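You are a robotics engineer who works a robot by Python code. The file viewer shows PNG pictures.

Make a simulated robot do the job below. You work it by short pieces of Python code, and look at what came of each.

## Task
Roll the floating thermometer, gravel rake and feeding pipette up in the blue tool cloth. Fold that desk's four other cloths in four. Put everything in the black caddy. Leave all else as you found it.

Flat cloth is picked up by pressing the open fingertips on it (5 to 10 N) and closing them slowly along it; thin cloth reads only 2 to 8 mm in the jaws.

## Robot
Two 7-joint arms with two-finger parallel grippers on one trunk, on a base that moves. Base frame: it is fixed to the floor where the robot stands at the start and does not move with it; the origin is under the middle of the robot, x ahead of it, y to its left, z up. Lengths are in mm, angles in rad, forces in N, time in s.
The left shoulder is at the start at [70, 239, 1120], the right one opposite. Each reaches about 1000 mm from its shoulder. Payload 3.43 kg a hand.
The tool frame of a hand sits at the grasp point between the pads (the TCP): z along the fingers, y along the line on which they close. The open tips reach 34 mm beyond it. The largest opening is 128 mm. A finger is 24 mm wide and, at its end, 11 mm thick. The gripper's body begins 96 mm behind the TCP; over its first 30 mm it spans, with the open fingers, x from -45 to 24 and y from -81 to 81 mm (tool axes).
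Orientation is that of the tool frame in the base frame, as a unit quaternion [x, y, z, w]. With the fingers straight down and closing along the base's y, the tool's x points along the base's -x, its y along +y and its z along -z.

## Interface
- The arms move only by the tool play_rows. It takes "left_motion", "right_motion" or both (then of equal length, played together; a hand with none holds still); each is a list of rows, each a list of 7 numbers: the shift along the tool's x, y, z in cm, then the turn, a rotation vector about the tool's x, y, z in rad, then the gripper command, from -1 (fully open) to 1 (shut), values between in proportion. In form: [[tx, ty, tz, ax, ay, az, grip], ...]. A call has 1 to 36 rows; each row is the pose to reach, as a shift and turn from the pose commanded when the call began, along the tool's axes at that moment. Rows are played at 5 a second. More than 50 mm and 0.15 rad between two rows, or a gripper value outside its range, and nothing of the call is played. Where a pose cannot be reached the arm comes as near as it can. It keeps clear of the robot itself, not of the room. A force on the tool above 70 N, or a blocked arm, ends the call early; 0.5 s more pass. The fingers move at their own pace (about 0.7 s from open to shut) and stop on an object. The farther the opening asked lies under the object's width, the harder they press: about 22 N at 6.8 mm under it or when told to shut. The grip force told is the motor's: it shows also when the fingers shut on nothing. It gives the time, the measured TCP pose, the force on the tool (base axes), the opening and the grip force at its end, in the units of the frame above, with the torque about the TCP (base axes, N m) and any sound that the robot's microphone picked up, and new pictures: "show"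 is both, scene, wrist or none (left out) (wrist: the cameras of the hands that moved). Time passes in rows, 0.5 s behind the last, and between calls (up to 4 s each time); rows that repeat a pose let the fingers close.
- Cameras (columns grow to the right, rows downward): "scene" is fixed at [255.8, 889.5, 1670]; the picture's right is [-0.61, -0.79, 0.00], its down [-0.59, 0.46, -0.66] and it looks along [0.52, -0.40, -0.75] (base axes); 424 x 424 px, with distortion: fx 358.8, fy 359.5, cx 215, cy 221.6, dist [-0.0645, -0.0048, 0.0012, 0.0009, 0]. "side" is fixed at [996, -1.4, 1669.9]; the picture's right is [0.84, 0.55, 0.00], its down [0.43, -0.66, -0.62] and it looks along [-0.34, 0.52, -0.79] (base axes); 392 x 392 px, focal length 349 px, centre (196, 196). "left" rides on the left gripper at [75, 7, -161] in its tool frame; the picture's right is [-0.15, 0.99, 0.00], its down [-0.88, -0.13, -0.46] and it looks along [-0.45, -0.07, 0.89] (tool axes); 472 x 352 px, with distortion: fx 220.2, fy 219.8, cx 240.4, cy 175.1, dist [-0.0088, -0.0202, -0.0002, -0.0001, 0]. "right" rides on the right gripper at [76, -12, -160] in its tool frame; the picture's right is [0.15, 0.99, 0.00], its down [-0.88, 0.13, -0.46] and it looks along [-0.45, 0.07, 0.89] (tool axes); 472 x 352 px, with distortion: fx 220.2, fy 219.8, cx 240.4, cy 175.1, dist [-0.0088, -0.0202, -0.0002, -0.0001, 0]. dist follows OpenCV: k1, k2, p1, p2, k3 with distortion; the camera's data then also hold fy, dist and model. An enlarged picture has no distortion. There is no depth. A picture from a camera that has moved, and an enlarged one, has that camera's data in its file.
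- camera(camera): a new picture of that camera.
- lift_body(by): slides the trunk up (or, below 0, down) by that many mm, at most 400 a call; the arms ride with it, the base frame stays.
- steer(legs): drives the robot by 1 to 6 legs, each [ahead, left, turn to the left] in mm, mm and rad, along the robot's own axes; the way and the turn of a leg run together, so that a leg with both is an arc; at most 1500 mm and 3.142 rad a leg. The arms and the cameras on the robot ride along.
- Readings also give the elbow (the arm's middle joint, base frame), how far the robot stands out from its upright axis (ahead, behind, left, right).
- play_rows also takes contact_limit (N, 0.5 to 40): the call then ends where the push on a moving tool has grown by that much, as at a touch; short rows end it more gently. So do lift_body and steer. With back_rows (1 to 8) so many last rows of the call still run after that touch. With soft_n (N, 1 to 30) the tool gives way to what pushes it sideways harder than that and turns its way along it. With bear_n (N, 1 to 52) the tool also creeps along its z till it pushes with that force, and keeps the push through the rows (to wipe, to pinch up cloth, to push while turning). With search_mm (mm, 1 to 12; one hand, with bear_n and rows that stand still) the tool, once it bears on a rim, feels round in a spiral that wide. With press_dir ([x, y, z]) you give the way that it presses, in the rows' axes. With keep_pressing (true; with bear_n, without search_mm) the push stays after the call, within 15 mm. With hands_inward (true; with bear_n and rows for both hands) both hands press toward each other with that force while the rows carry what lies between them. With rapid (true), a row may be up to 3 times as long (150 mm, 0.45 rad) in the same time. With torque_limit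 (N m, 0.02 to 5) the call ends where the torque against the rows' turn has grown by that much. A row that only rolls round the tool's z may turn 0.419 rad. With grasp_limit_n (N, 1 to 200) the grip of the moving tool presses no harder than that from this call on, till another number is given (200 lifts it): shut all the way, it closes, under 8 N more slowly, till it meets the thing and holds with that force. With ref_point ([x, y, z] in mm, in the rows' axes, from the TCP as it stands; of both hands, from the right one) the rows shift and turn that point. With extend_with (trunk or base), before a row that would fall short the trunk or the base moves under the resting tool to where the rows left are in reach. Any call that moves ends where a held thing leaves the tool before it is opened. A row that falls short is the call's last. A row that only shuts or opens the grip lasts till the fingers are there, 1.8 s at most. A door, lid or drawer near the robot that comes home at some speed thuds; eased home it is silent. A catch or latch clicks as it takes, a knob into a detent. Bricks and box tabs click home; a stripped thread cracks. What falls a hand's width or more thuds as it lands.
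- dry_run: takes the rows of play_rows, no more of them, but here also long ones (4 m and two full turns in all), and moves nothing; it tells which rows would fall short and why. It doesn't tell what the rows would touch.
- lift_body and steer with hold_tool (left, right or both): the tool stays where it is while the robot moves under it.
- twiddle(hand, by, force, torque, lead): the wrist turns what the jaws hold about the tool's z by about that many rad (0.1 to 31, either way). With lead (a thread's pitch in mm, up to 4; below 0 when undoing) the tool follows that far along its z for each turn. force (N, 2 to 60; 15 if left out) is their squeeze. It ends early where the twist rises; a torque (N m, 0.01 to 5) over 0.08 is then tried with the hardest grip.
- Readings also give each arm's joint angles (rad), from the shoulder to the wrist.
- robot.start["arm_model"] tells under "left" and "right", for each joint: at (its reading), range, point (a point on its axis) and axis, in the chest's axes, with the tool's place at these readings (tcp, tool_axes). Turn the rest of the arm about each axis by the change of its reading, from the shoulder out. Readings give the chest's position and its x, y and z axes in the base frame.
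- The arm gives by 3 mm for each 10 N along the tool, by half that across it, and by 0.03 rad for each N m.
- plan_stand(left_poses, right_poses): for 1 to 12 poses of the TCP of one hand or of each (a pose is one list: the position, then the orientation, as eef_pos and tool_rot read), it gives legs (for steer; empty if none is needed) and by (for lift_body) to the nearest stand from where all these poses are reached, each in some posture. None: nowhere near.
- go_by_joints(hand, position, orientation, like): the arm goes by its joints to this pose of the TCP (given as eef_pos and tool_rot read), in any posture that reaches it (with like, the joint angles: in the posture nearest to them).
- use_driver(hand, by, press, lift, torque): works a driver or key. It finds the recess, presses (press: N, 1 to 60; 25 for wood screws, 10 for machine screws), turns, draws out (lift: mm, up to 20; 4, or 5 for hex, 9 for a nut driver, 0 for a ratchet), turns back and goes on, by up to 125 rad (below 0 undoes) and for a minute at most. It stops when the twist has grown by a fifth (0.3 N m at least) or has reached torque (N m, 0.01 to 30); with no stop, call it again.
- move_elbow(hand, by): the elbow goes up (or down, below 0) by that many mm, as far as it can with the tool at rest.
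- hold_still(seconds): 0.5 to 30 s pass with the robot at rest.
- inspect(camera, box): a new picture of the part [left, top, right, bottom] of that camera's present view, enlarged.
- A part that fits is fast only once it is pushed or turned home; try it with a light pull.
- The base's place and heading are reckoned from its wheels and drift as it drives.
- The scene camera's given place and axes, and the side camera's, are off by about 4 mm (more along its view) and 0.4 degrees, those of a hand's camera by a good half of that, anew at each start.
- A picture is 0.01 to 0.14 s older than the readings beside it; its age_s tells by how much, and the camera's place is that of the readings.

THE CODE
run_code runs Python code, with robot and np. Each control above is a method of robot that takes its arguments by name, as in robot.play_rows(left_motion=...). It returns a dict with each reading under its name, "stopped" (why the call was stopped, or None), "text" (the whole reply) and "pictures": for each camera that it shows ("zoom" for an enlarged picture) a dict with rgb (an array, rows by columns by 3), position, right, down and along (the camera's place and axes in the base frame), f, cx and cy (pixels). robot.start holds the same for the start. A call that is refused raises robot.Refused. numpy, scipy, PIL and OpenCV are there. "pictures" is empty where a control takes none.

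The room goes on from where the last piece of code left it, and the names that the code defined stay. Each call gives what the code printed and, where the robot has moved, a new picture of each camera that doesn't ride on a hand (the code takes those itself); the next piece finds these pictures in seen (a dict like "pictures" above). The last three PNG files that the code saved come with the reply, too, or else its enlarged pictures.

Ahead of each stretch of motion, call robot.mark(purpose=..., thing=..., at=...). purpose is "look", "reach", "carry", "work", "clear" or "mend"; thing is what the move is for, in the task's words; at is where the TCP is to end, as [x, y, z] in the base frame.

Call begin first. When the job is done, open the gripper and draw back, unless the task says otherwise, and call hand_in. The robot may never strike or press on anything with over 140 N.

Request:
begin()

```text
The code runs in /workdir/runs/start0.
clock: 0.0
left_eef_pos: [424.3, 529.6, 1042.7]
left_tool_rot: [-0.002, 1.0, -0.001, 0.0]
left_ft_force: [0.0, 0.0, 0.0]
left_moment: [0.0, 0.0, 0.0]
left_finger_gap: 128.0
left_grasp_force: 0.1
left_joint angles: [1.508, 1.454, -1.025, 1.977, 1.766, -2.012, 0.569]
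left_elbow: [149.0, 662.0, 1132.0]
right_eef_pos: [567.2, 101.9, 1066.7]
right_tool_rot: [0.0, 1.0, -0.001, 0.0]
right_ft_force: [0.0, 0.0, 0.0]
right_moment: [0.0, 0.0, 0.0]
right_finger_gap: 128.0
right_grasp_force: 0.2
right_joint angles: [1.878, 0.04, -1.494, 1.419, -1.281, 1.7, -1.733]
right_elbow: [478.0, -224.0, 1252.0]
trunk travel left (down, up): [-600.0, 340.0]
robot x, y, heading: [1.5, 0.2, -0.0]
stands out: [610.0, 300.0, 740.0, 300.0]
chest position: [3.9, 2.7, 1119.3]
chest axes: [[1.0, 0.0, -0.0035], [0.0, 1.0, -0.0024], [0.0035, 0.0024, 1.0]]
at 0 s; pictures: scene, side
```

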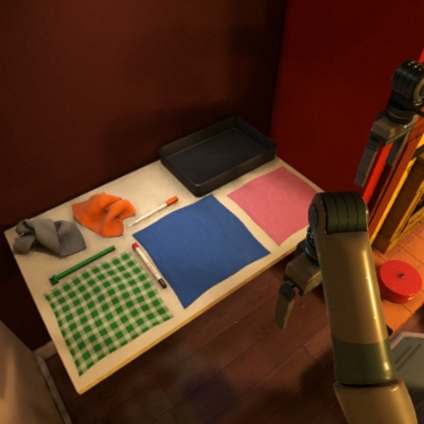

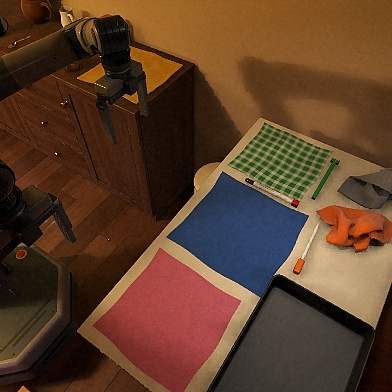

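```python
import numpy as np, cv2, json
from PIL import Image
print(robot.start.keys())
for k,v in robot.start.items():
    if k not in ('pictures','text'): print(k, v)
for c,p in robot.start['pictures'].items():
    print(c, {k:v for k,v in p.items() if k!='rgb'}, p['rgb'].shape)
def save(p,name,scale=1):
    im=Image.fromarray(p['rgb'])
    if scale!=1: im=im.resize((int(im.width*scale),int(im.height*scale)),Image.LANCZOS)
    im.save(name)
r=robot.inspect(camera='scene',box=[0,100,340,400]); print(r['text']); z1=r['pictures']['zoom']; print({k:v for k,v in z1.items() if k!='rgb'}, z1['rgb'].shape)
r=robot.inspect(camera='side',box=[70,100,392,392]); z2=r['pictures']['zoom']; print(z2['rgb'].shape)
```

```text
dict_keys(['stopped', 'text', 'clock', 'left_eef_pos', 'left_tool_rot', 'left_ft_force', 'left_moment', 'left_finger_gap', 'left_grasp_force', 'left_joint angles', 'left_elbow', 'right_eef_pos', 'right_tool_rot', 'right_ft_force', 'right_moment', 'right_finger_gap', 'right_grasp_force', 'right_joint angles', 'right_elbow', 'trunk travel left (down, up)', 'robot x, y, heading', 'stands out', 'chest position', 'chest axes', 'pictures', 'arm_model'])
stopped None
clock 0.0
left_eef_pos [424.3, 529.6, 1042.7]
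left_tool_rot [-0.002, 1.0, -0.001, 0.0]
left_ft_force [0.0, 0.0, 0.0]
left_moment [0.0, 0.0, 0.0]
left_finger_gap 128.0
left_grasp_force 0.1
left_joint angles [1.508, 1.454, -1.025, 1.977, 1.766, -2.012, 0.569]
left_elbow [149.0, 662.0, 1132.0]
right_eef_pos [567.2, 101.9, 1066.7]
right_tool_rot [0.0, 1.0, -0.001, 0.0]
right_ft_force [0.0, 0.0, 0.0]
right_moment [0.0, 0.0, 0.0]
right_finger_gap 128.0
right_grasp_force 0.2
right_joint angles [1.878, 0.04, -1.494, 1.419, -1.281, 1.7, -1.733]
right_elbow [478.0, -224.0, 1252.0]
trunk travel left (down, up) [-600.0, 340.0]
robot x, y, heading [1.5, 0.2, -0.0]
stands out [610.0, 300.0, 740.0, 300.0]
chest position [3.9, 2.7, 1119.3]
chest axes [[1.0, 0.0, -0.0035], [0.0, 1.0, -0.0024], [0.0035, 0.0024, 1.0]]
arm_model {'left': {'at': [1.50727, 1.45386, -1.02503, 1.97816, 1.7654, -2.01236, 0.56915], 'range': [[-1.15192, 2.96706], [-0.40143, 2.56563], [-2.56563, 2.56563], [0.03491, 2.51327], [-2.86234, 2.86234], [-2.00713, 2.00713], [-3.00197, 3.00197]], 'point': [[66.1, 160.6, 1.0], [66.1, 236.8, 1.2], [81.0, 364.4, 0.6], [144.6, 659.0, 14.4], [241.4, 635.1, 66.7], [415.4, 523.8, 165.2], [415.8, 524.0, 110.2]], 'axis': [[0.0, -1.0, -0.0024], [0.06, -0.0024, 0.9982], [-0.1164, -0.9932, 0.0046], [0.4633, -0.0584, -0.8843], [-0.7605, 0.4861, -0.4305], [-0.536, -0.8442, -0.0063], [-0.0064, -0.0034, 1.0]], 'slides': [False, False, False, False, False, False, False], 'tcp': [416.9, 524.6, -70.8], 'tool_axes': [[-1.0, -0.0034, -0.0064], [-0.0035, 1.0, 0.0034], [0.0064, 0.0034, -1.0]]}, 'right': {'at': [1.87832, 0.04032, -1.49365, 1.4186, -1.28107, 1.6996, -1.73241], 'range': [[-1.15192, 2.96706], [-0.40143, 2.56563], [-2.56563, 2.56563], [0.03491, 2.51327], [-2.86234, 2.86234], [-2.00713, 2.00713], [-3.00197, 3.00197]], 'point': [[66.1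, -165.9, 0.2], [66.1, -242.1, 0.0], [188.3, -247.4, 39.3], [474.0, -227.2, 133.9], [521.7, -128.0, 157.7], [558.1, 95.9, 188.2], [558.4, 96.1, 133.2]], 'axis': [[0.0, -1.0, -0.0024], [0.3061, 0.0023, -0.952], [0.9512, -0.041, 0.3057], [-0.3081, -0.0792, 0.948], [0.1586, 0.9783, 0.1333], [-0.987, 0.1609, -0.0061], [0.0068, 0.0038, -1.0]], 'slides': [False, False, False, False, False, False, False], 'tcp': [559.7, 96.8, -47.8], 'tool_axes': [[-1.0, 0.0, -0.0068], [-0.0001, 1.0, 0.0038], [0.0068, 0.0038, -1.0]]}}
scene {'position': array([ 255.8,  889.5, 1670. ]), 'right': array([-0.6113, -0.7914,  0.    ]), 'down': array([-0.5932,  0.4581, -0.662 ]), 'along': array([ 0.5239, -0.4046, -0.7495]), 'f': 358.8, 'cx': 215.0, 'cy': 221.6, 'fy': 359.5, 'dist': array([-0.0645, -0.0048,  0.0012,  0.0009,  0.    ]), 'model': 'radial', 'age_s': 0.024} (424, 424, 3)
right {'position': array([ 490.7,   90.7, 1226.1]), 'right': array([-1.463e-01,  9.893e-01,  3.000e-04]), 'down': array([0.881 , 0.1302, 0.4548]), 'along': array([ 0.4498,  0.0668, -0.8906]), 'f': 220.2, 'cx': 240.4, 'cy': 175.1, 'fy': 219.8, 'dist': array([-0.0088, -0.0202, -0.0002, -0.0001,  0.    ]), 'model': 'radial', 'age_s': 0.032} (352, 472, 3)
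left {'position': array([ 350.4,  536.1, 1203.4]), 'right': array([1.456e-01, 9.893e-01, 1.000e-04]), 'down': array([ 0.8811, -0.1297,  0.4548]), 'along': array([ 0.45  , -0.0661, -0.8906]), 'f': 220.2, 'cx': 240.4, 'cy': 175.1, 'fy': 219.8, 'dist': array([-0.0088, -0.0202, -0.0002, -0.0001,  0.    ]), 'model': 'radial', 'age_s': 0.023} (352, 472, 3)
side {'position': array([ 9.9600e+02, -1.4000e+00,  1.6699e+03]), 'right': array([0.8381, 0.5456, 0.    ]), 'down': array([ 0.4296, -0.6598, -0.6165]), 'along': array([-0.3364,  0.5167, -0.7873]), 'f': 348.6, 'cx': 196.0, 'cy': 196.0, 'age_s': 0.02} (392, 392, 3)
1.20 times; it has an f, cx and cy of its own
{'position': array([ 255.8,  889.5, 1670. ]), 'right': array([-0.6113, -0.7914,  0.    ]), 'down': array([-0.5932,  0.4581, -0.662 ]), 'along': array([ 0.5239, -0.4046, -0.7495]), 'f': 430.7, 'cx': 270.4, 'cy': 175.9, 'age_s': 0.024} (424, 424, 3)
(392, 392, 3)
at 0 s; pictures: 002_zoom.png, 003_zoom.png
```

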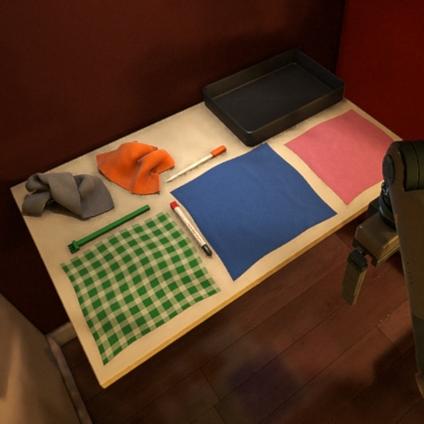

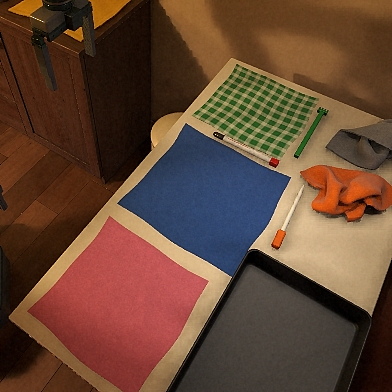

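```python
from scipy.spatial.transform import Rotation as Rot
def proj(p,P):
    P=np.atleast_2d(np.asarray(P,float)); d=P-p['position']
    x=d@p['right']/(d@p['along']); y=d@p['down']/(d@p['along'])
    if 'dist' in p and p['dist'] is not None:
        k1,k2,p1,p2,k3=p['dist']; r2=x*x+y*y; s=1+k1*r2+k2*r2*r2+k3*r2**3
        x,y=x*s+2*p1*x*y+p2*(r2+2*x*x), y*s+p1*(r2+2*y*y)+2*p2*x*y
    return np.stack([p['f']*x+p['cx'], p.get('fy',p['f'])*y+p['cy']],-1)
def ray(p,uv):
    uv=np.asarray(uv,float)
    if 'dist' in p and p['dist'] is not None:
        K=np.array([[p['f'],0,p['cx']],[0,p.get('fy',p['f']),p['cy']],[0,0,1]])
        x,y=cv2.undistortPoints(uv.reshape(1,1,2),K,np.array(p['dist']))[0,0]
    else: x,y=(uv[0]-p['cx'])/p['f'],(uv[1]-p['cy'])/p['f']
    d=p['along']+x*p['right']+y*p['down']; return d/np.linalg.norm(d)
def onz(p,uv,z):
    d=ray(p,uv); return p['position']+d*(z-p['position'][2])/d[2]
def tri(*obs):
    A=np.zeros((3,3));b=np.zeros(3)
    for p,uv in obs:
        d=ray(p,uv);M=np.eye(3)-np.outer(d,d);A+=M;b+=M@p['position']
    X=np.linalg.solve(A,b)
    return X,[round(float(np.linalg.norm(np.cross(X-p['position'],ray(p,uv)))),1) for p,uv in obs]
S0=robot.start['pictures']
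for a,b,n in [((267,143),(160,247),'x'),]: pass
# corners in z1 (scene zoom) and z2 (side zoom)
for n,a,b in [('blue nearL',(234,281),(186,123)),('blue nearR',(337,213),(117,203)),('blue farL',(169,192),(291,176)),('pink nearL',(348,205),(109,216)),('green nearL',(104,366),(237,64)),('green farL',(62,264),(319,98)),('table nearL',(102,385),(233,58)),('pink farL',(284,144),(209,281))]:
    print(n,tri((z1,a),(z2,b)))
W=[robot.camera(camera=c)['pictures'][c] for c in ('left','right')]
Image.fromarray(np.hstack([w['rgb'] for w in W])).resize((1416,528)).save('w.png')
```

```text
blue nearL (array([653.45760726, 681.94224982, 830.80222662]), [1.0, 1.0])
blue nearR (array([647.86144029, 382.26790229, 832.1580885 ]), [1.2, 1.2])
blue farL (array([953.71232391, 671.59537185, 832.33785433]), [0.6, 0.6])
pink nearL (array([650.98695275, 344.41481871, 830.86566491]), [0.5, 0.5])
green nearL (array([659.9124701 , 974.02895298, 828.15326622]), [1.6, 1.6])
green farL (array([917.22959491, 958.88400645, 835.28579063]), [2.5, 2.5])
table nearL (array([634.45331952, 992.74916322, 825.3885412 ]), [4.6, 4.6])
pink farL (array([912.15231121, 334.65588067, 831.65298764]), [0.2, 0.2])
at 0 s; pictures: w.png
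```

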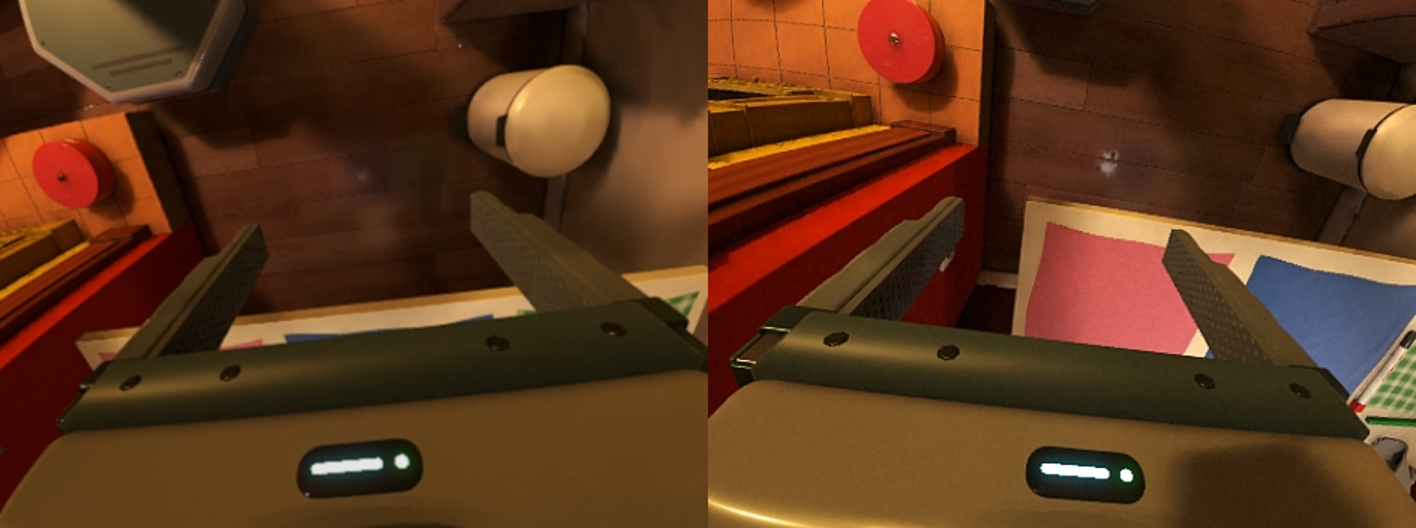

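```python
from PIL import ImageDraw
ZT=830.
def zoomsat(cam,x0,x1,y0,y1,z=ZT,n=2):
    base=S0[cam]; out=[]
    P=np.array([[x,y,z] for x in (x0,x1) for y in (y0,y1)]); uv=proj(base,P); H,W_=base['rgb'].shape[:2]
    l,t=np.clip(uv.min(0)-4,0,[W_,H]); r_,b=np.clip(uv.max(0)+4,0,[W_,H])
    us=np.linspace(l,r_,n+1); vs=np.linspace(t,b,n+1)
    for i in range(n):
        for j in range(n):
            box=[int(max(0,us[i]-3)),int(max(0,vs[j]-3)),int(min(W_,us[i+1]+3)),int(min(H,vs[j+1]+3))]
            out.append(robot.inspect(camera=cam,box=box)['pictures']['zoom'])
    return out
def ortho(pics,x0,x1,y0,y1,z=ZT,s=1.0,grid=50,gain=1.0):
    # picture: up=+x, left=+y
    xs=np.arange(x1,x0,-1/s); ys=np.arange(y1,y0,-1/s)
    X,Y=np.meshgrid(xs,ys,indexing='ij'); P=np.stack([X.ravel(),Y.ravel(),np.full(X.size,z)],1)
    img=np.zeros(X.shape+(3,),np.uint8); best=np.full(X.shape,-1e9)
    for p in pics:
        uv=proj(p,P).astype(np.float32); u=uv[:,0].reshape(X.shape); v=uv[:,1].reshape(X.shape)
        H,W_=p['rgb'].shape[:2]
        m=np.minimum(np.minimum(u,W_-1-u),np.minimum(v,H-1-v))
        fr=((P-p['position'])@p['along']).reshape(X.shape)>0
        o=cv2.remap(p['rgb'],u,v,cv2.INTER_CUBIC); k=(m>0)&(m>best)&fr; img[k]=o[k]; best[k]=m[k]
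    img=np.clip(img*gain,0,255).astype(np.uint8) if gain!=1 else img
    im=Image.fromarray(img); d=ImageDraw.Draw(im,'RGBA')
    if grid:
        for x in np.arange(np.ceil(x0/grid)*grid,x1,grid):
            d.line([(0,(x1-x)*s),(im.width,(x1-x)*s)],fill=(255,255,255,60)); d.text((2,(x1-x)*s-11),str(int(x)),fill=(255,255,0,255))
        for y in np.arange(np.ceil(y0/grid)*grid,y1,grid):
            d.line([((y1-y)*s,0),((y1-y)*s,im.height)],fill=(255,255,255,60)); d.text(((y1-y)*s+2,2),str(int(y)),fill=(0,255,255,255))
    return im
def top(cam,x0=580,x1=1280,y0=-20,y1=1040,z=ZT,s=1.2,n=3,name=None,gain=1.2,grid=50):
    pics=zoomsat(cam,x0,x1,y0,y1,z,n); im=ortho(pics,x0,x1,y0,y1,z,s,gain=gain,grid=grid)
    if name: im.save(name)
    return im,pics
_,P1=top('scene',name='a.png'); _,P2=top('side',name='b.png')
```

```text
at 0 s; pictures: a.png, b.png
```

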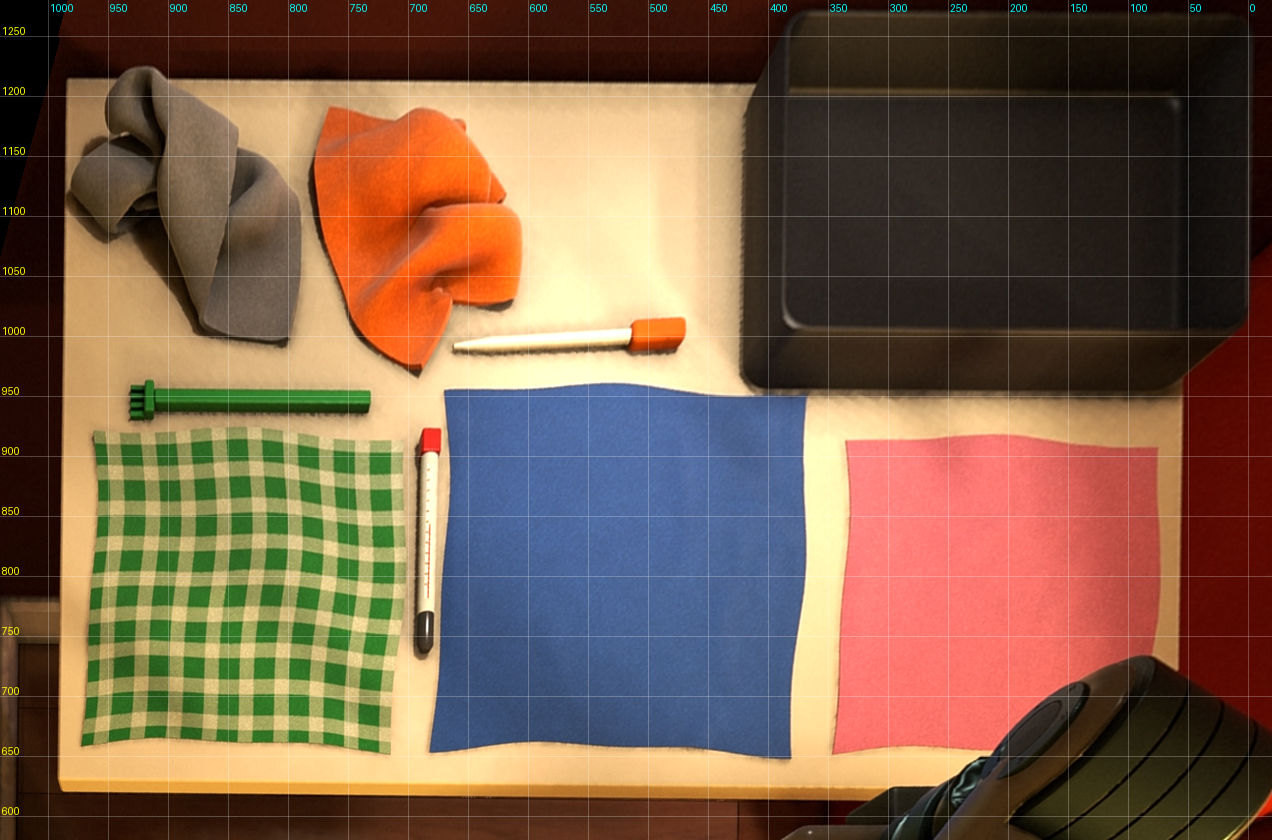

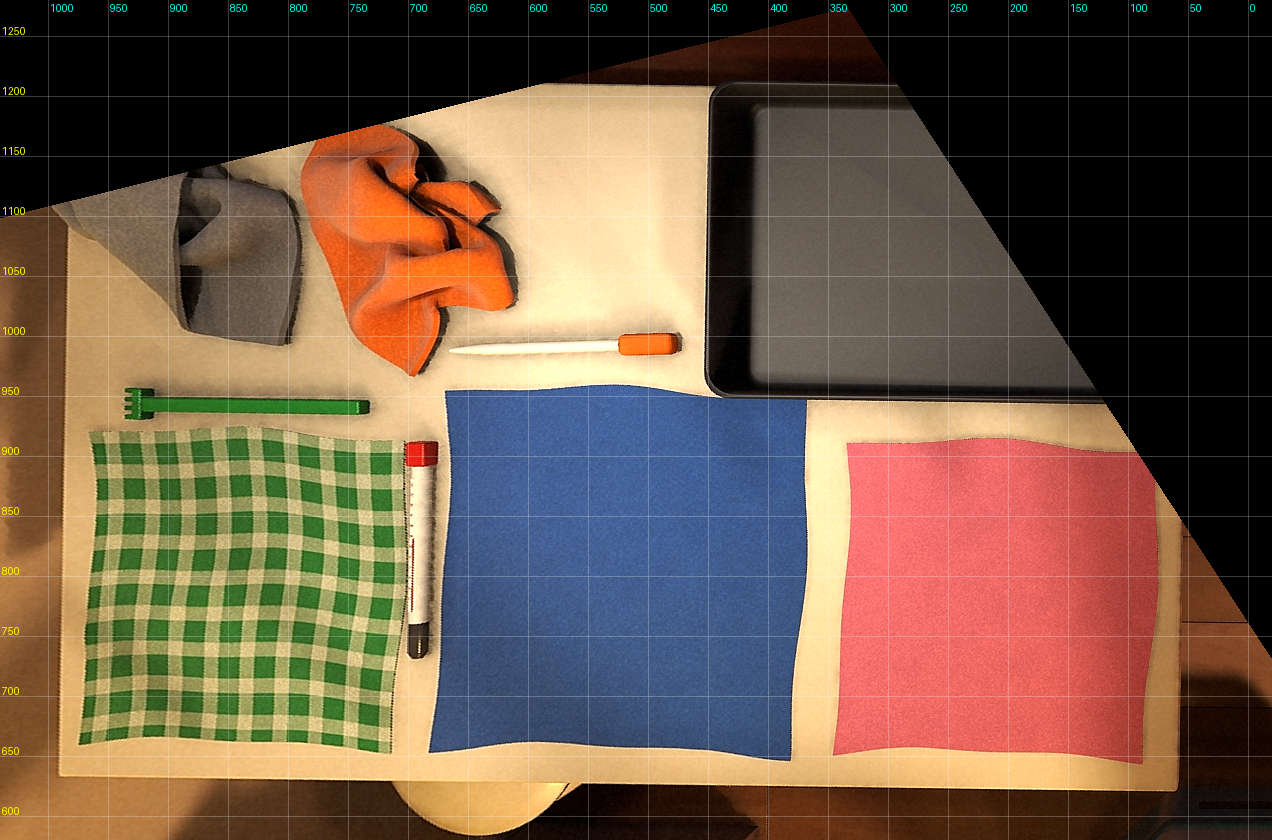

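```python
ims=[ortho([p],-400,1400,-500,1300,z=0,s=0.42,grid=200,gain=1.6) for p in (S0['scene'],S0['side'],W[0],W[1])]
a=np.vstack([np.hstack([np.array(ims[0]),np.array(ims[1])]),np.hstack([np.array(ims[2]),np.array(ims[3])])]); Image.fromarray(a).save('a.png')
Image.fromarray(np.hstack([cv2.resize(np.clip(S0[c]['rgb']*1.7,0,255).astype(np.uint8),(850,850),interpolation=cv2.INTER_CUBIC) for c in ('scene','side')])).save('b.png')
```

```text
at 0 s; pictures: a.png, b.png
```

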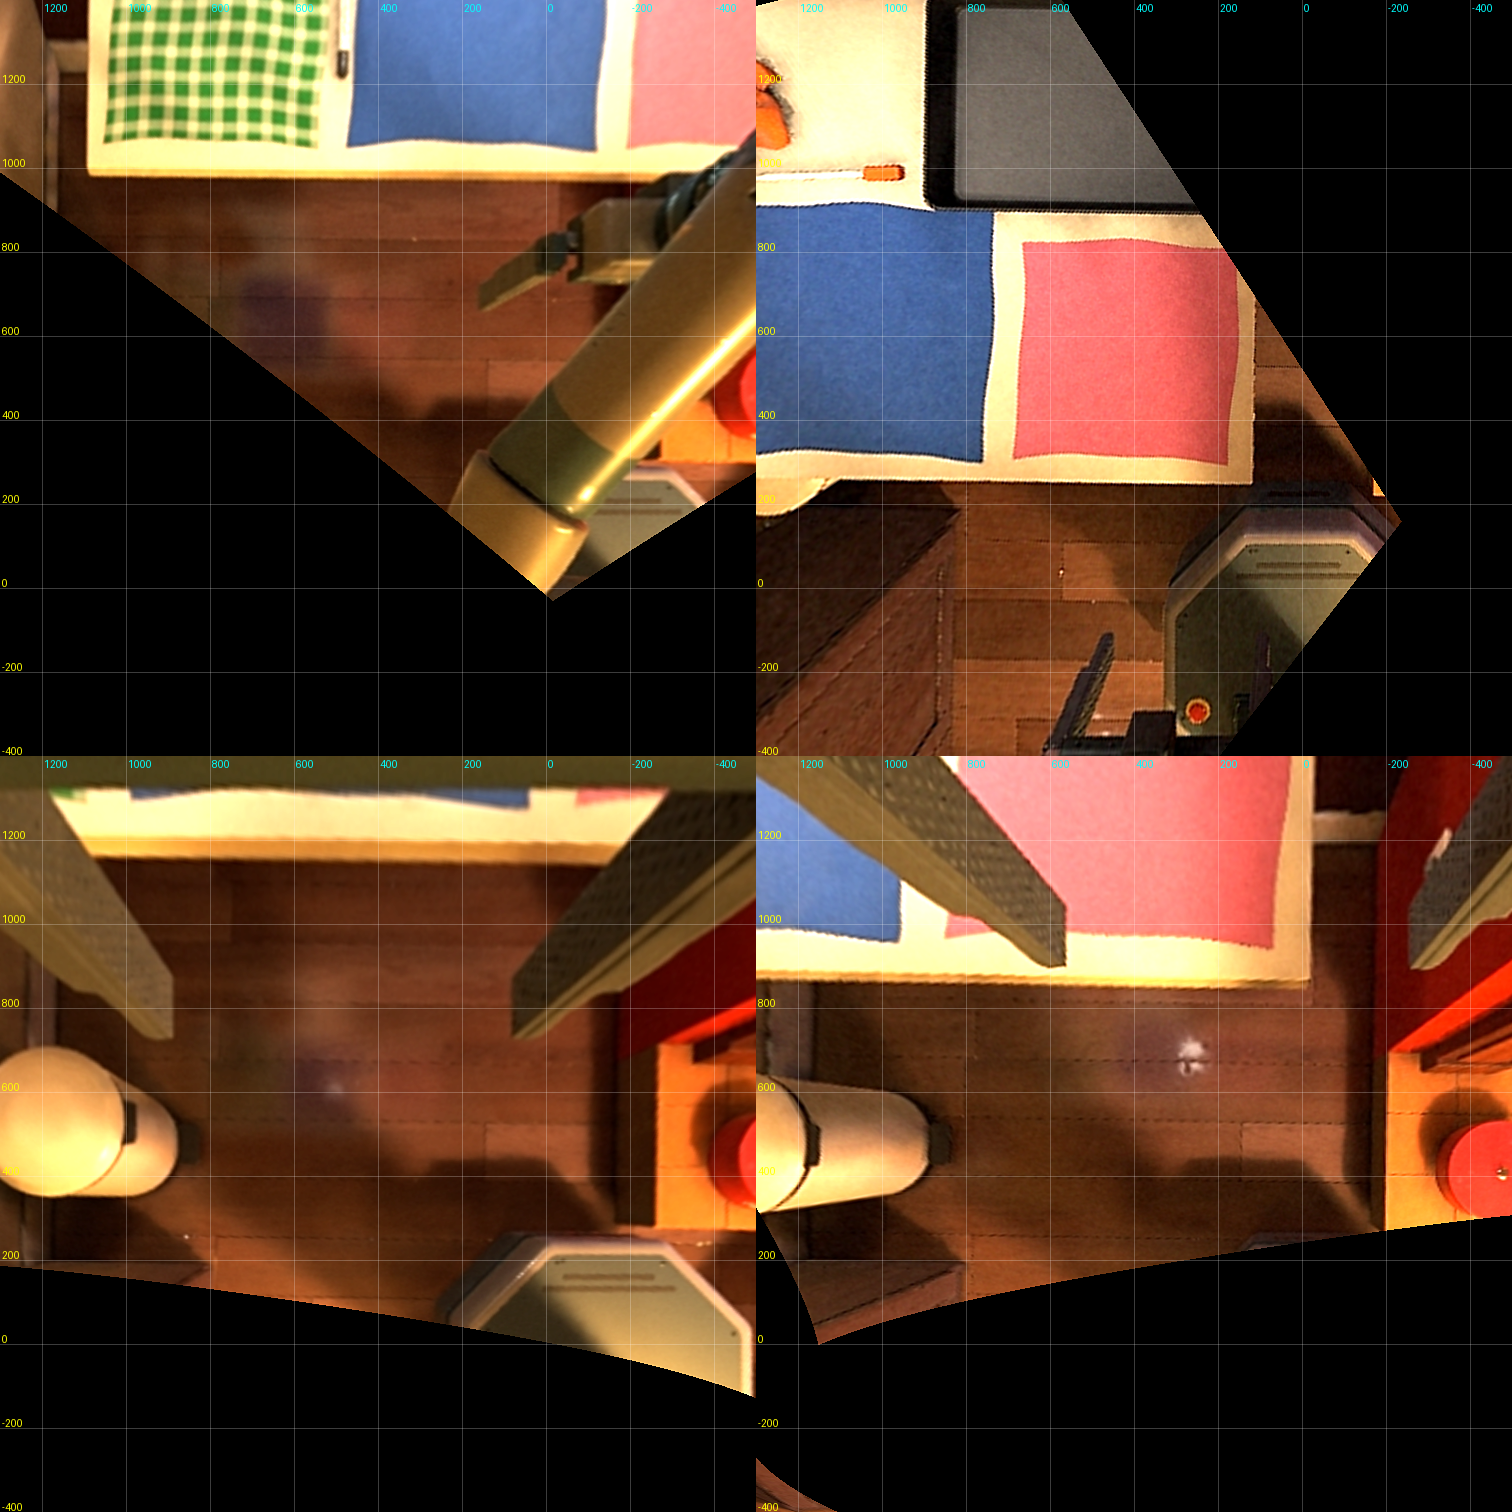

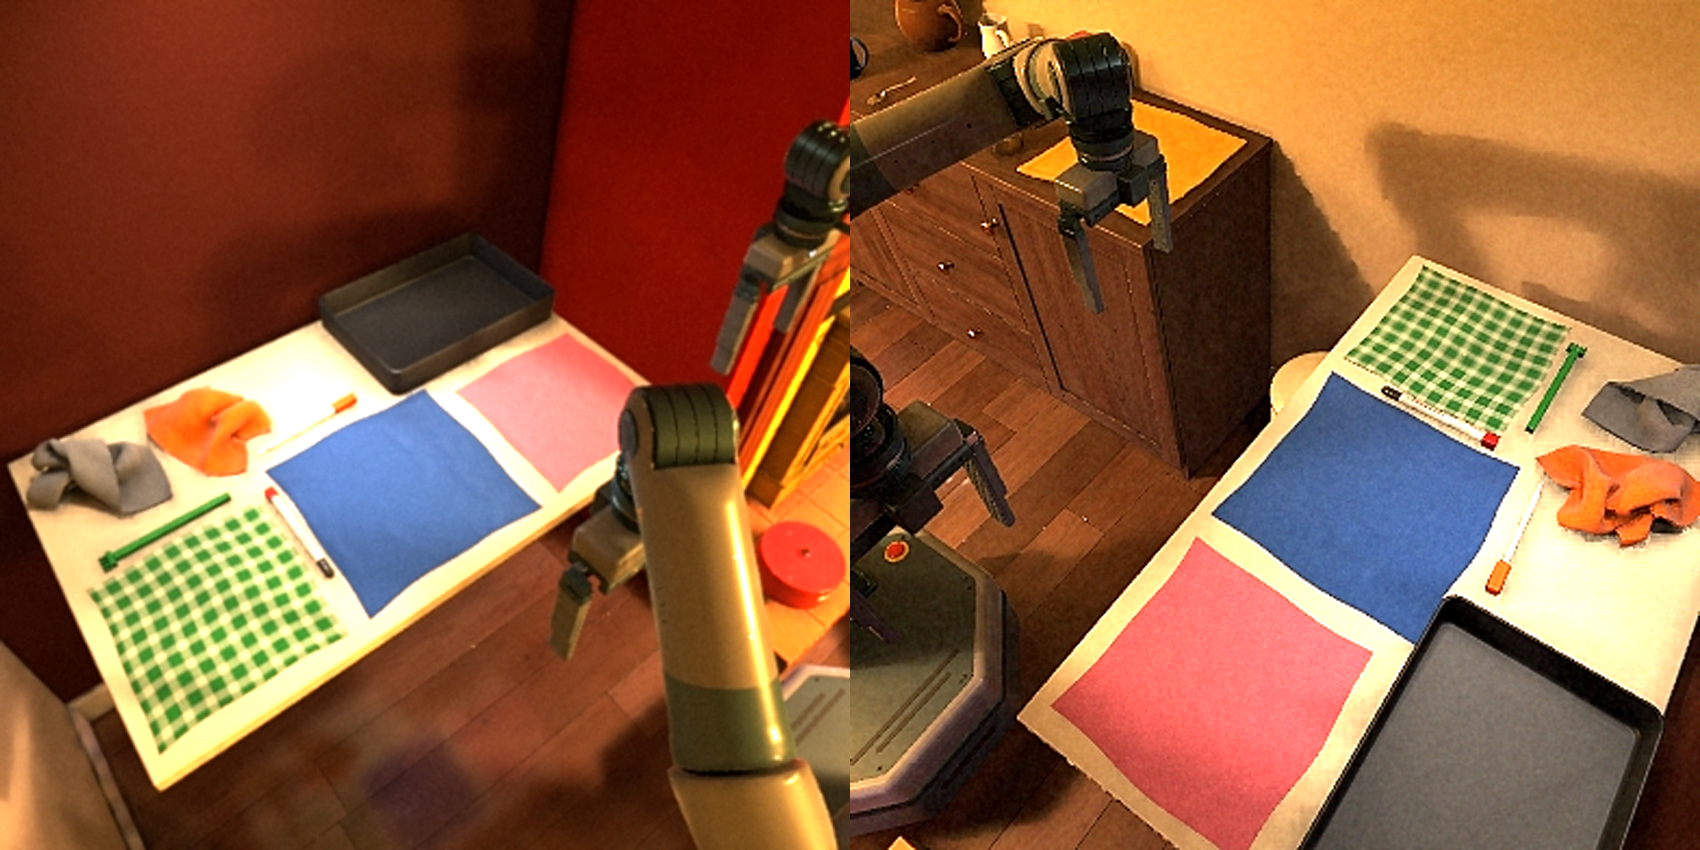

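```python
A,_=top('scene',x0=700,x1=1030,y0=440,y1=960,z=ZT+8,s=2.6,n=3,gain=1.1); A.save('a.png')
B,_=top('side',x0=700,x1=1030,y0=440,y1=960,z=ZT+8,s=2.6,n=3,gain=1.0); B.save('b.png')
C1,_=top('scene',x0=900,x1=1260,y0=20,y1=470,z=ZT+55,s=1.7,n=2,gain=2.0)
C2,_=top('side',x0=900,x1=1260,y0=20,y1=470,z=ZT+55,s=1.7,n=2,gain=1.5)
Image.fromarray(np.hstack([np.array(C1),np.array(C2)])).save('c.png')
```

```text
at 0 s; pictures: a.png, b.png, c.png
```

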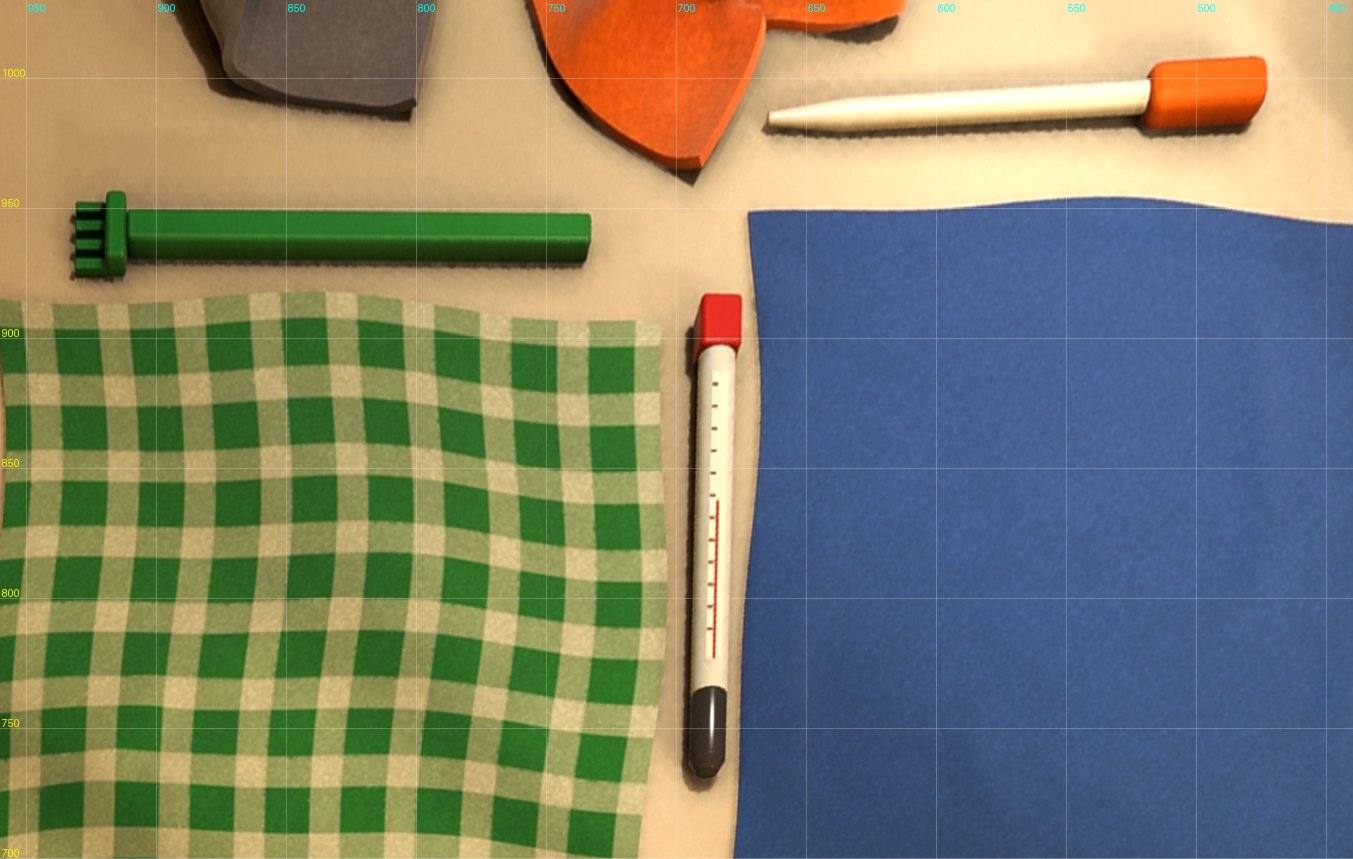

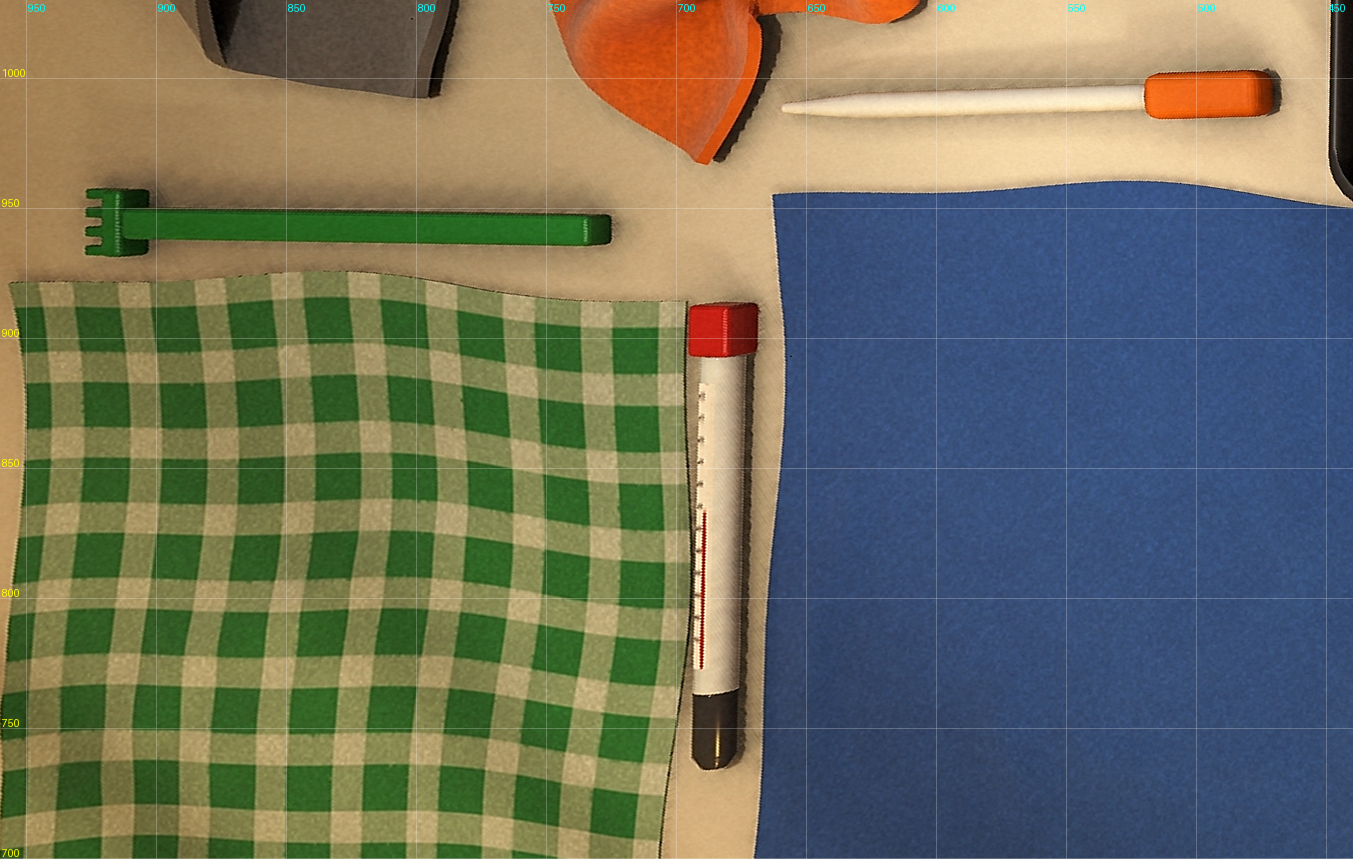

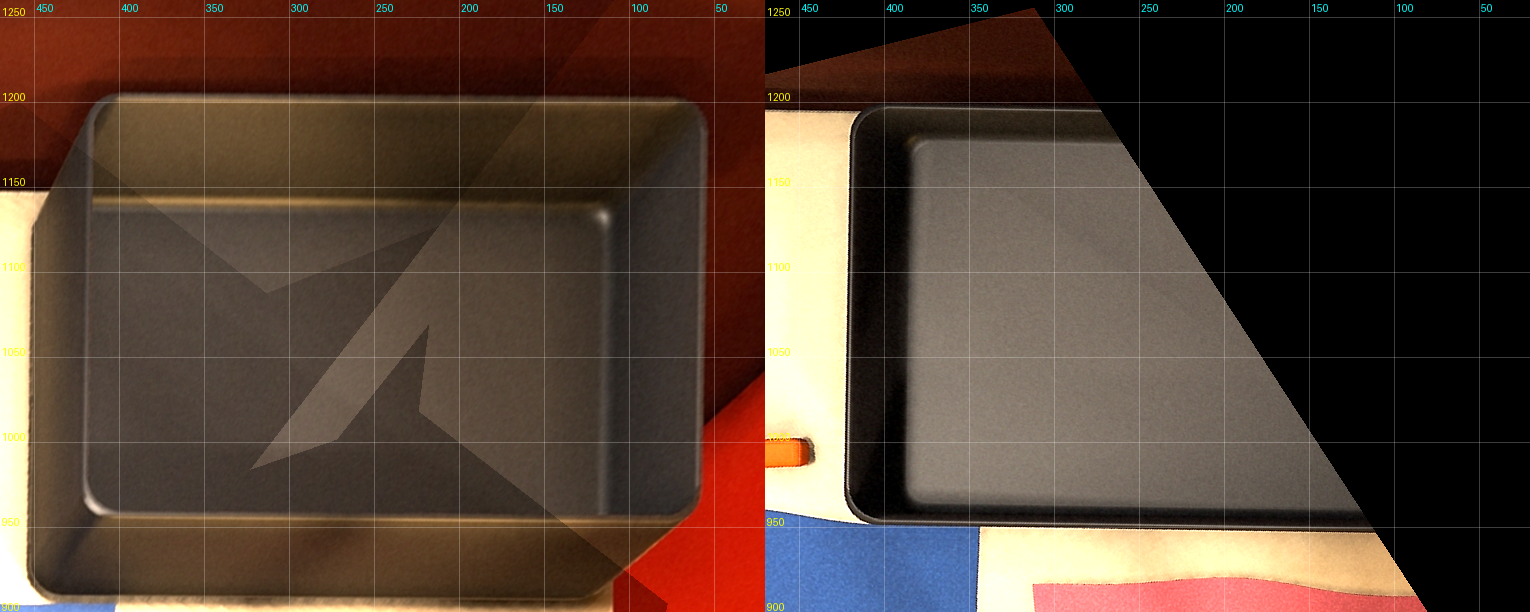

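```python
from scipy.optimize import least_squares
from scipy.spatial.transform import Slerp
from scipy.interpolate import PchipInterpolator
AM=robot.start['arm_model']
def fk(h,q):
    m=AM[h]; R=np.eye(3); t=np.zeros(3); pts=[]
    for i in range(7):
        a=np.array(m['axis'][i]); a/=np.linalg.norm(a); p=np.array(m['point'][i])
        pts.append(R@p+t)
        Ri=Rot.from_rotvec(a*(q[i]-m['at'][i])).as_matrix()
        t=R@(p-Ri@p)+t; R=R@Ri
    T=np.array(m['tool_axes']).T
    return R@np.array(m['tcp'])+t, R@T, pts
def ik(h,P,R,chest,q0,w=0.5):
    lo,hi=np.array(AM[h]['range']).T; q0=np.clip(q0,lo+1e-3,hi-1e-3)
    def f(q):
        p,r,_=fk(h,q); return np.r_[p+chest-P,200*Rot.from_matrix(R.T@r).as_rotvec(),w*(q-q0)]
    s=least_squares(f,q0,bounds=(lo,hi)); return s.x,np.linalg.norm(s.fun[:6]),fk(h,s.x)[2][3]+chest
def RZ(a): return Rot.from_euler('z',a,degrees=True).as_matrix()
def RY(a): return Rot.from_euler('y',a,degrees=True).as_matrix()
def RX(a): return Rot.from_euler('x',a,degrees=True).as_matrix()
R0=np.diag([-1.,1,-1])
def ori(yaw=0,tx=0,ty=0):
    # fingers down; yaw about z; then body leans toward +x by tx, toward +y by ty (deg)
    return RX(-ty)@RY(tx)@RZ(yaw)@R0
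ST=dict(robot.start)
def upd(r):
    for k,v in r.items():
        if k not in('pictures',): ST[k]=v
    return r
def pose(h): return np.array(ST[h+'_eef_pos'],float),Rot.from_quat(ST[h+'_tool_rot']).as_matrix()
ch=np.array([302,471,1120.])
for zc in (1120,1250,1350):
  ch[2]=zc; print('chest',zc)
  for h,yw,y in (('left',-90,585),('right',90,462)):
    q=np.array(ST[h+'_joint angles'])
    for P,R in [([650,y,1000],ori(yw/2)),([940,y+(240 if h=='left' else 80),864],ori(yw)),([850,y,864],ori(yw,25)),([850,y,864],ori(yw,0)),([820,y,880],ori(yw,-35)),([800,y,880],ori(yw,-65)),([700,y,880],ori(yw,-65)),([700,y,864],ori(yw,25))]:
        q,e,el=ik(h,np.array(P,float),R,ch,q); print(h,P,np.round(q,2),round(e,1),np.round(el))
```

```text
chest 1120
left [650, 585, 1000] [ 1.63  0.53 -1.2   2.46  1.92 -1.78  1.19] 0.0 [ 752.  897. 1156.]
left [940, 825, 864] [ 1.45  0.88 -1.45  1.6   1.5  -1.6  -0.86] 0.0 [ 663. 1019. 1091.]
left [850, 585, 864] [ 1.44  0.46 -1.49  1.55  1.85 -1.79 -0.44] 0.0 [ 764.  868. 1075.]
left [850, 585, 864] [ 1.46  0.56 -1.48  1.92  1.49 -1.63 -0.21] 0.0 [ 747.  907. 1082.]
left [820, 585, 880] [ 1.39  0.59 -1.54  2.42  0.82 -1.77  0.17] 0.0 [ 737.  919. 1056.]
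left [800, 585, 880] [ 1.68  0.21 -2.34  2.51  0.31 -2.01  0.9 ] 20.4 [ 792.  776. 1148.]
left [700, 585, 880] [ 1.8  -0.4  -2.51  2.51  0.98 -2.01  1.67] 67.5 [ 751.  523. 1185.]
left [700, 585, 864] [ 1.52  0.59 -1.63  2.08  1.93 -1.55 -0.09] 0.0 [ 743.  917. 1101.]
right [650, 462, 1000] [ 1.78  0.26 -1.39  2.29 -1.26  1.61 -1.87] 0.0 [ 780.  150. 1214.]
right [940, 542, 864] [ 1.8   0.07 -1.97  1.59 -1.57  1.16 -3.  ] 63.0 [ 789.  229. 1206.]
right [850, 462, 864] [ 1.22  0.21 -1.13  1.62 -1.55  2.01 -3.  ] 71.2 [772. 170. 987.]
right [850, 462, 864] [ 1.77  0.27 -1.89  1.9  -1.57  1.27 -3.  ] 31.8 [ 782.  144. 1195.]
right [820, 462, 880] [ 1.78  0.22 -1.94  2.25 -2.16  1.49 -2.58] 0.0 [ 785.  164. 1199.]
right [800, 462, 880] [ 1.69 -0.01 -2.2   2.4  -2.64  2.01 -2.21] 0.0 [ 795.  260. 1153.]
right [700, 462, 880] [ 1.85 -0.4  -2.28  2.51 -2.22  2.01 -1.66] 13.3 [ 744.  419. 1206.]
right [700, 462, 864] [ 1.16  0.27 -1.19  1.94 -1.4   1.92 -3.  ] 0.0 [759. 146. 963.]
chest 1250
left [650, 585, 1000] [ 1.28  0.54 -1.31  2.51  1.52 -1.83  1.15] 1.9 [ 739.  900. 1152.]
left [940, 825, 864] [ 1.22  0.85 -1.44  1.52  1.35 -1.44 -0.9 ] 0.0 [ 660. 1007. 1152.]
left [850, 585, 864] [ 1.22  0.42 -1.48  1.45  1.64 -1.71 -0.54] 0.0 [ 749.  854. 1118.]
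left [850, 585, 864] [ 1.2   0.54 -1.48  1.84  1.24 -1.55 -0.28] 0.0 [ 728.  900. 1116.]
left [820, 585, 880] [ 1.07  0.6  -1.58  2.29  0.45 -1.68  0.06] 0.0 [ 694.  923. 1072.]
left [800, 585, 880] [ 0.92  0.57 -1.86  2.34 -0.37 -1.83  0.17] 0.0 [ 665.  912. 1017.]
left [700, 585, 880] [ 0.68  0.54 -1.87  2.48 -0.66 -2.01 -0.  ] 0.0 [602. 901. 947.]
left [700, 585, 864] [ 0.8   0.48 -1.05  1.98  1.42 -2.01 -0.18] 0.0 [662. 881. 990.]
right [650, 462, 1000] [ 1.59  0.25 -1.64  2.35 -1.6   1.51 -1.83] 0.0 [ 791.  155. 1257.]
right [940, 542, 864] [ 1.75 -0.07 -2.31  1.51 -1.57  0.81 -3.  ] 54.6 [ 791.  282. 1305.]
right [850, 462, 864] [ 1.42  0.26 -1.77  1.68 -1.57  1.38 -3.  ] 87.0 [ 785.  149. 1181.]
right [850, 462, 864] [ 1.82  0.07 -2.37  1.8  -1.57  0.77 -3.  ] 21.7 [ 789.  223. 1336.]
right [820, 462, 880] [ 1.72  0.05 -2.31  2.14 -2.4   1.28 -2.31] 0.0 [ 795.  232. 1295.]
right [800, 462, 880] [ 1.53 -0.16 -2.51  2.18 -2.76  1.92 -2.  ] 0.0 [ 787.  315. 1209.]
right [700, 462, 880] [ 1.54 -0.4  -2.57  2.33 -2.49  2.01 -1.67] 15.4 [ 754.  413. 1212.]
right [700, 462, 864] [ 1.21  0.31 -1.6   1.92 -1.57  1.56 -3.  ] 27.0 [ 759.  130. 1103.]
chest 1350
left [650, 585, 1000] [ 1.01  0.57 -1.38  2.46  1.18 -1.84  1.01] 0.0 [ 694.  911. 1158.]
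left [940, 825, 864] [ 1.05  0.77 -1.39  1.37  1.25 -1.32 -0.96] 0.0 [ 657.  984. 1194.]
left [850, 585, 864] [ 1.06  0.36 -1.44  1.28  1.48 -1.65 -0.66] 0.0 [ 730.  830. 1154.]
left [850, 585, 864] [ 1.    0.5  -1.45  1.7   1.06 -1.48 -0.37] 0.0 [ 701.  885. 1146.]
left [820, 585, 880] [ 0.82  0.59 -1.54  2.12  0.23 -1.53 -0.03] 0.0 [ 644.  920. 1099.]
left [800, 585, 880] [ 0.67  0.58 -1.74  2.09 -0.55 -1.59  0.16] 0.0 [ 597.  915. 1053.]
left [700, 585, 880] [ 0.53  0.57 -1.84  2.21 -0.75 -1.77  0.13] 0.0 [ 552.  914. 1022.]
left [700, 585, 864] [ 0.59  0.42 -0.98  1.82  1.15 -1.99 -0.41] 0.0 [ 609.  860. 1030.]
right [650, 462, 1000] [ 1.44  0.24 -1.83  2.29 -1.85  1.44 -1.84] 0.0 [ 787.  157. 1289.]
right [940, 542, 864] [ 1.63 -0.17 -2.51  1.36 -1.57  0.62 -3.  ] 52.1 [ 787.  322. 1349.]
right [850, 462, 864] [ 1.53  0.12 -2.25  1.63 -1.57  0.88 -3.  ] 91.2 [ 795.  201. 1315.]
right [850, 462, 864] [ 1.7  -0.06 -2.57  1.65 -1.58  0.56 -3.  ] 16.7 [ 794.  274. 1380.]
right [820, 462, 880] [ 1.56 -0.03 -2.46  1.98 -2.55  1.22 -2.22] 0.0 [ 796.  261. 1322.]
right [800, 462, 880] [ 1.32 -0.15 -2.57  1.95 -2.86  1.86 -2.05] 8.5 [ 770.  310. 1221.]
right [700, 462, 880] [ 1.23 -0.18 -2.57  2.1  -2.86  2.01 -2.  ] 23.4 [ 753.  325. 1185.]
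right [700, 462, 864] [ 1.42  0.19 -2.14  1.84 -1.57  1.02 -3.  ] 37.2 [ 786.  176. 1268.]
at 0 s; pictures: none, as the robot has not moved
```

```python
GR={'left':128.,'right':128.}
def gcmd(w): return float(np.clip(1-2*w/128.,-1,1))
def plan(L=None,R=None,v=34.,w=0.10,ns=None,hold=0):
    """waypoints (pos, rot or None, opening or None); both lists of equal length. returns absolute samples"""
    wp={h:x for h,x in (('left',L),('right',R)) if x}
    K=len(next(iter(wp.values()))); full={}
    for h,x in wp.items():
        p,r=pose(h); l=[(p,r,GR[h])]
        for a in x:
            a=tuple(a)+(None,)*(3-len(a))
            l.append((np.array(a[0],float) if a[0] is not None else l[-1][0], a[1] if a[1] is not None else l[-1][1], a[2] if a[2] is not None else l[-1][2]))
        full[h]=l
    n=[]
    for k in range(K):
        m=1
        for h,l in full.items():
            m=max(m,np.linalg.norm(l[k+1][0]-l[k][0])/v,Rot.from_matrix(l[k][1].T@l[k+1][1]).magnitude()/w)
        n.append(int(np.ceil(m)) if not(ns and ns[k]) else max(ns[k],1))
    while True:
        T=np.r_[0,np.cumsum(n)]; t=np.arange(1,T[-1]+1); out={}; bad=None
        Tp=np.r_[-1,T,T[-1]+1]
        for h,l in full.items():
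            pad=lambda a:np.concatenate([a[:1],a,a[-1:]])
            P=PchipInterpolator(Tp,pad(np.array([a[0] for a in l])))(t)
            ang=np.r_[0,np.cumsum([Rot.from_matrix(l[k][1].T@l[k+1][1]).magnitude()+1e-6 for k in range(K)])]
            s=np.clip(PchipInterpolator(Tp,pad(ang))(t),0,ang[-1])
            Rs=Slerp(ang,Rot.from_matrix(np.array([a[1] for a in l])))(s).as_matrix()
            G=np.interp(t,T,[a[2] for a in l]); out[h]=[(P[i],Rs[i],G[i]) for i in range(len(t))]
            pp,rp=l[0][0],l[0][1]
            for i in range(len(t)):
                if np.linalg.norm(P[i]-pp)>48 or Rot.from_matrix(rp.T@Rs[i]).magnitude()>0.143: bad=np.searchsorted(T,t[i])-1
                pp,rp=P[i],Rs[i]
        if bad is None: break
        n[bad]+=1
    for h in out: out[h]+= [out[h][-1]]*hold
    return out
def torows(h,samples):
    p,r=pose(h)
    return [[*(r.T@(P-p)/10),*Rot.from_matrix(r.T@R).as_rotvec(),gcmd(g)] for P,R,g in samples]
def rl(x): return [[round(float(a),5) for a in row] for row in x]
def stat(hs=('left','right')):
    for h in hs:
        p,r=pose(h); print(h,'pos',p,'z',np.round(r[:,2],2),'F',ST[h+'_ft_force'],'gap',ST[h+'_finger_gap'],'gF',ST[h+'_grasp_force'],'elb',ST[h+'_elbow'],'q',np.round(ST[h+'_joint angles'],2))
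def play(out,quiet=False,**kw):
    N=len(next(iter(out.values()))); nc=int(np.ceil(N/36)); edges=np.linspace(0,N,nc+1).round().astype(int)
    for a,b in zip(edges[:-1],edges[1:]):
        r=upd(robot.play_rows(**{h+'_motion':rl(torows(h,s[a:b])) for h,s in out.items()},**kw))
        for h,s in out.items(): GR[h]=s[b-1][2]
        extra=[x for x in r['text'].split('\n') if not any(x.startswith(k) for k in ('clock','left_','right_','trunk t','robot x','stands','chest'))]
        if extra: print('  >',' | '.join(extra))
        if r['stopped']: print('STOPPED',r['stopped']); break
    if not quiet: stat(out.keys())
    return r
def go(L=None,R=None,v=34.,w=0.10,ns=None,hold=0,**kw): return play(plan(L,R,v,w,ns,hold),**kw)
def dry(L=None,R=None,**kw):
    out=plan(L,R,**kw); N=len(next(iter(out.values()))); idx=np.unique(np.linspace(0,N-1,min(N,36)).round().astype(int))
    r=robot.dry_run(**{h+'_motion':rl(torows(h,[s[i] for i in idx])) for h,s in out.items()}); print('dry',N,r['text']); return r
dry(L=[([540,330,1020],ori(-90),45)])
robot.mark(purpose='reach',thing='gravel rake',at=[840,800,1020])
r=go(L=[([540,330,1020],ori(-90),45)]); print(r['text'])
```

```text
dry 17 every row is in reach
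  > left joints allow a turn about the tool's z of: [2.443, -3.665]
left pos [ 539.2  329.  1021. ] z [ 0. -0. -1.] F [2.7, -1.2, -0.8] gap 45.0 gF 0.0 elb [330.0, 579.0, 1162.0] q [ 1.7   0.98 -1.35  1.94  1.76 -1.85 -0.58]
clock: 4.8
left_eef_pos: [539.2, 329.0, 1021.0]
left_tool_rot: [0.706, 0.708, 0.0, 0.001]
left_ft_force: [2.7, -1.2, -0.8]
left_moment: [0.47, 0.36, 0.03]
left_finger_gap: 45.0
left_grasp_force: 0.0
left_joint angles: [1.695, 0.984, -1.346, 1.941, 1.756, -1.847, -0.578]
left_elbow: [330.0, 579.0, 1162.0]
right_eef_pos: [567.2, 101.3, 1066.7]
right_tool_rot: [0.0, 1.0, -0.001, -0.001]
right_ft_force: [0.5, -0.1, -0.3]
right_moment: [0.02, 0.09, 0.0]
right_finger_gap: 128.0
right_grasp_force: 0.0
right_joint angles: [1.876, 0.04, -1.492, 1.422, -1.285, 1.7, -1.73]
right_elbow: [479.0, -224.0, 1253.0]
left joints allow a turn about the tool's z of: [2.443, -3.665]
trunk travel left (down, up): [-600.0, 340.0]
robot x, y, heading: [1.5, 0.2, -0.0]
stands out: [610.0, 300.0, 660.0, 300.0]
chest position: [4.8, 1.9, 1121.2]
chest axes: [[1.0, 0.0, -0.0042], [0.0, 1.0, -0.0017], [0.0042, 0.0017, 1.0]]
at 5 s; pictures: scene, side
```

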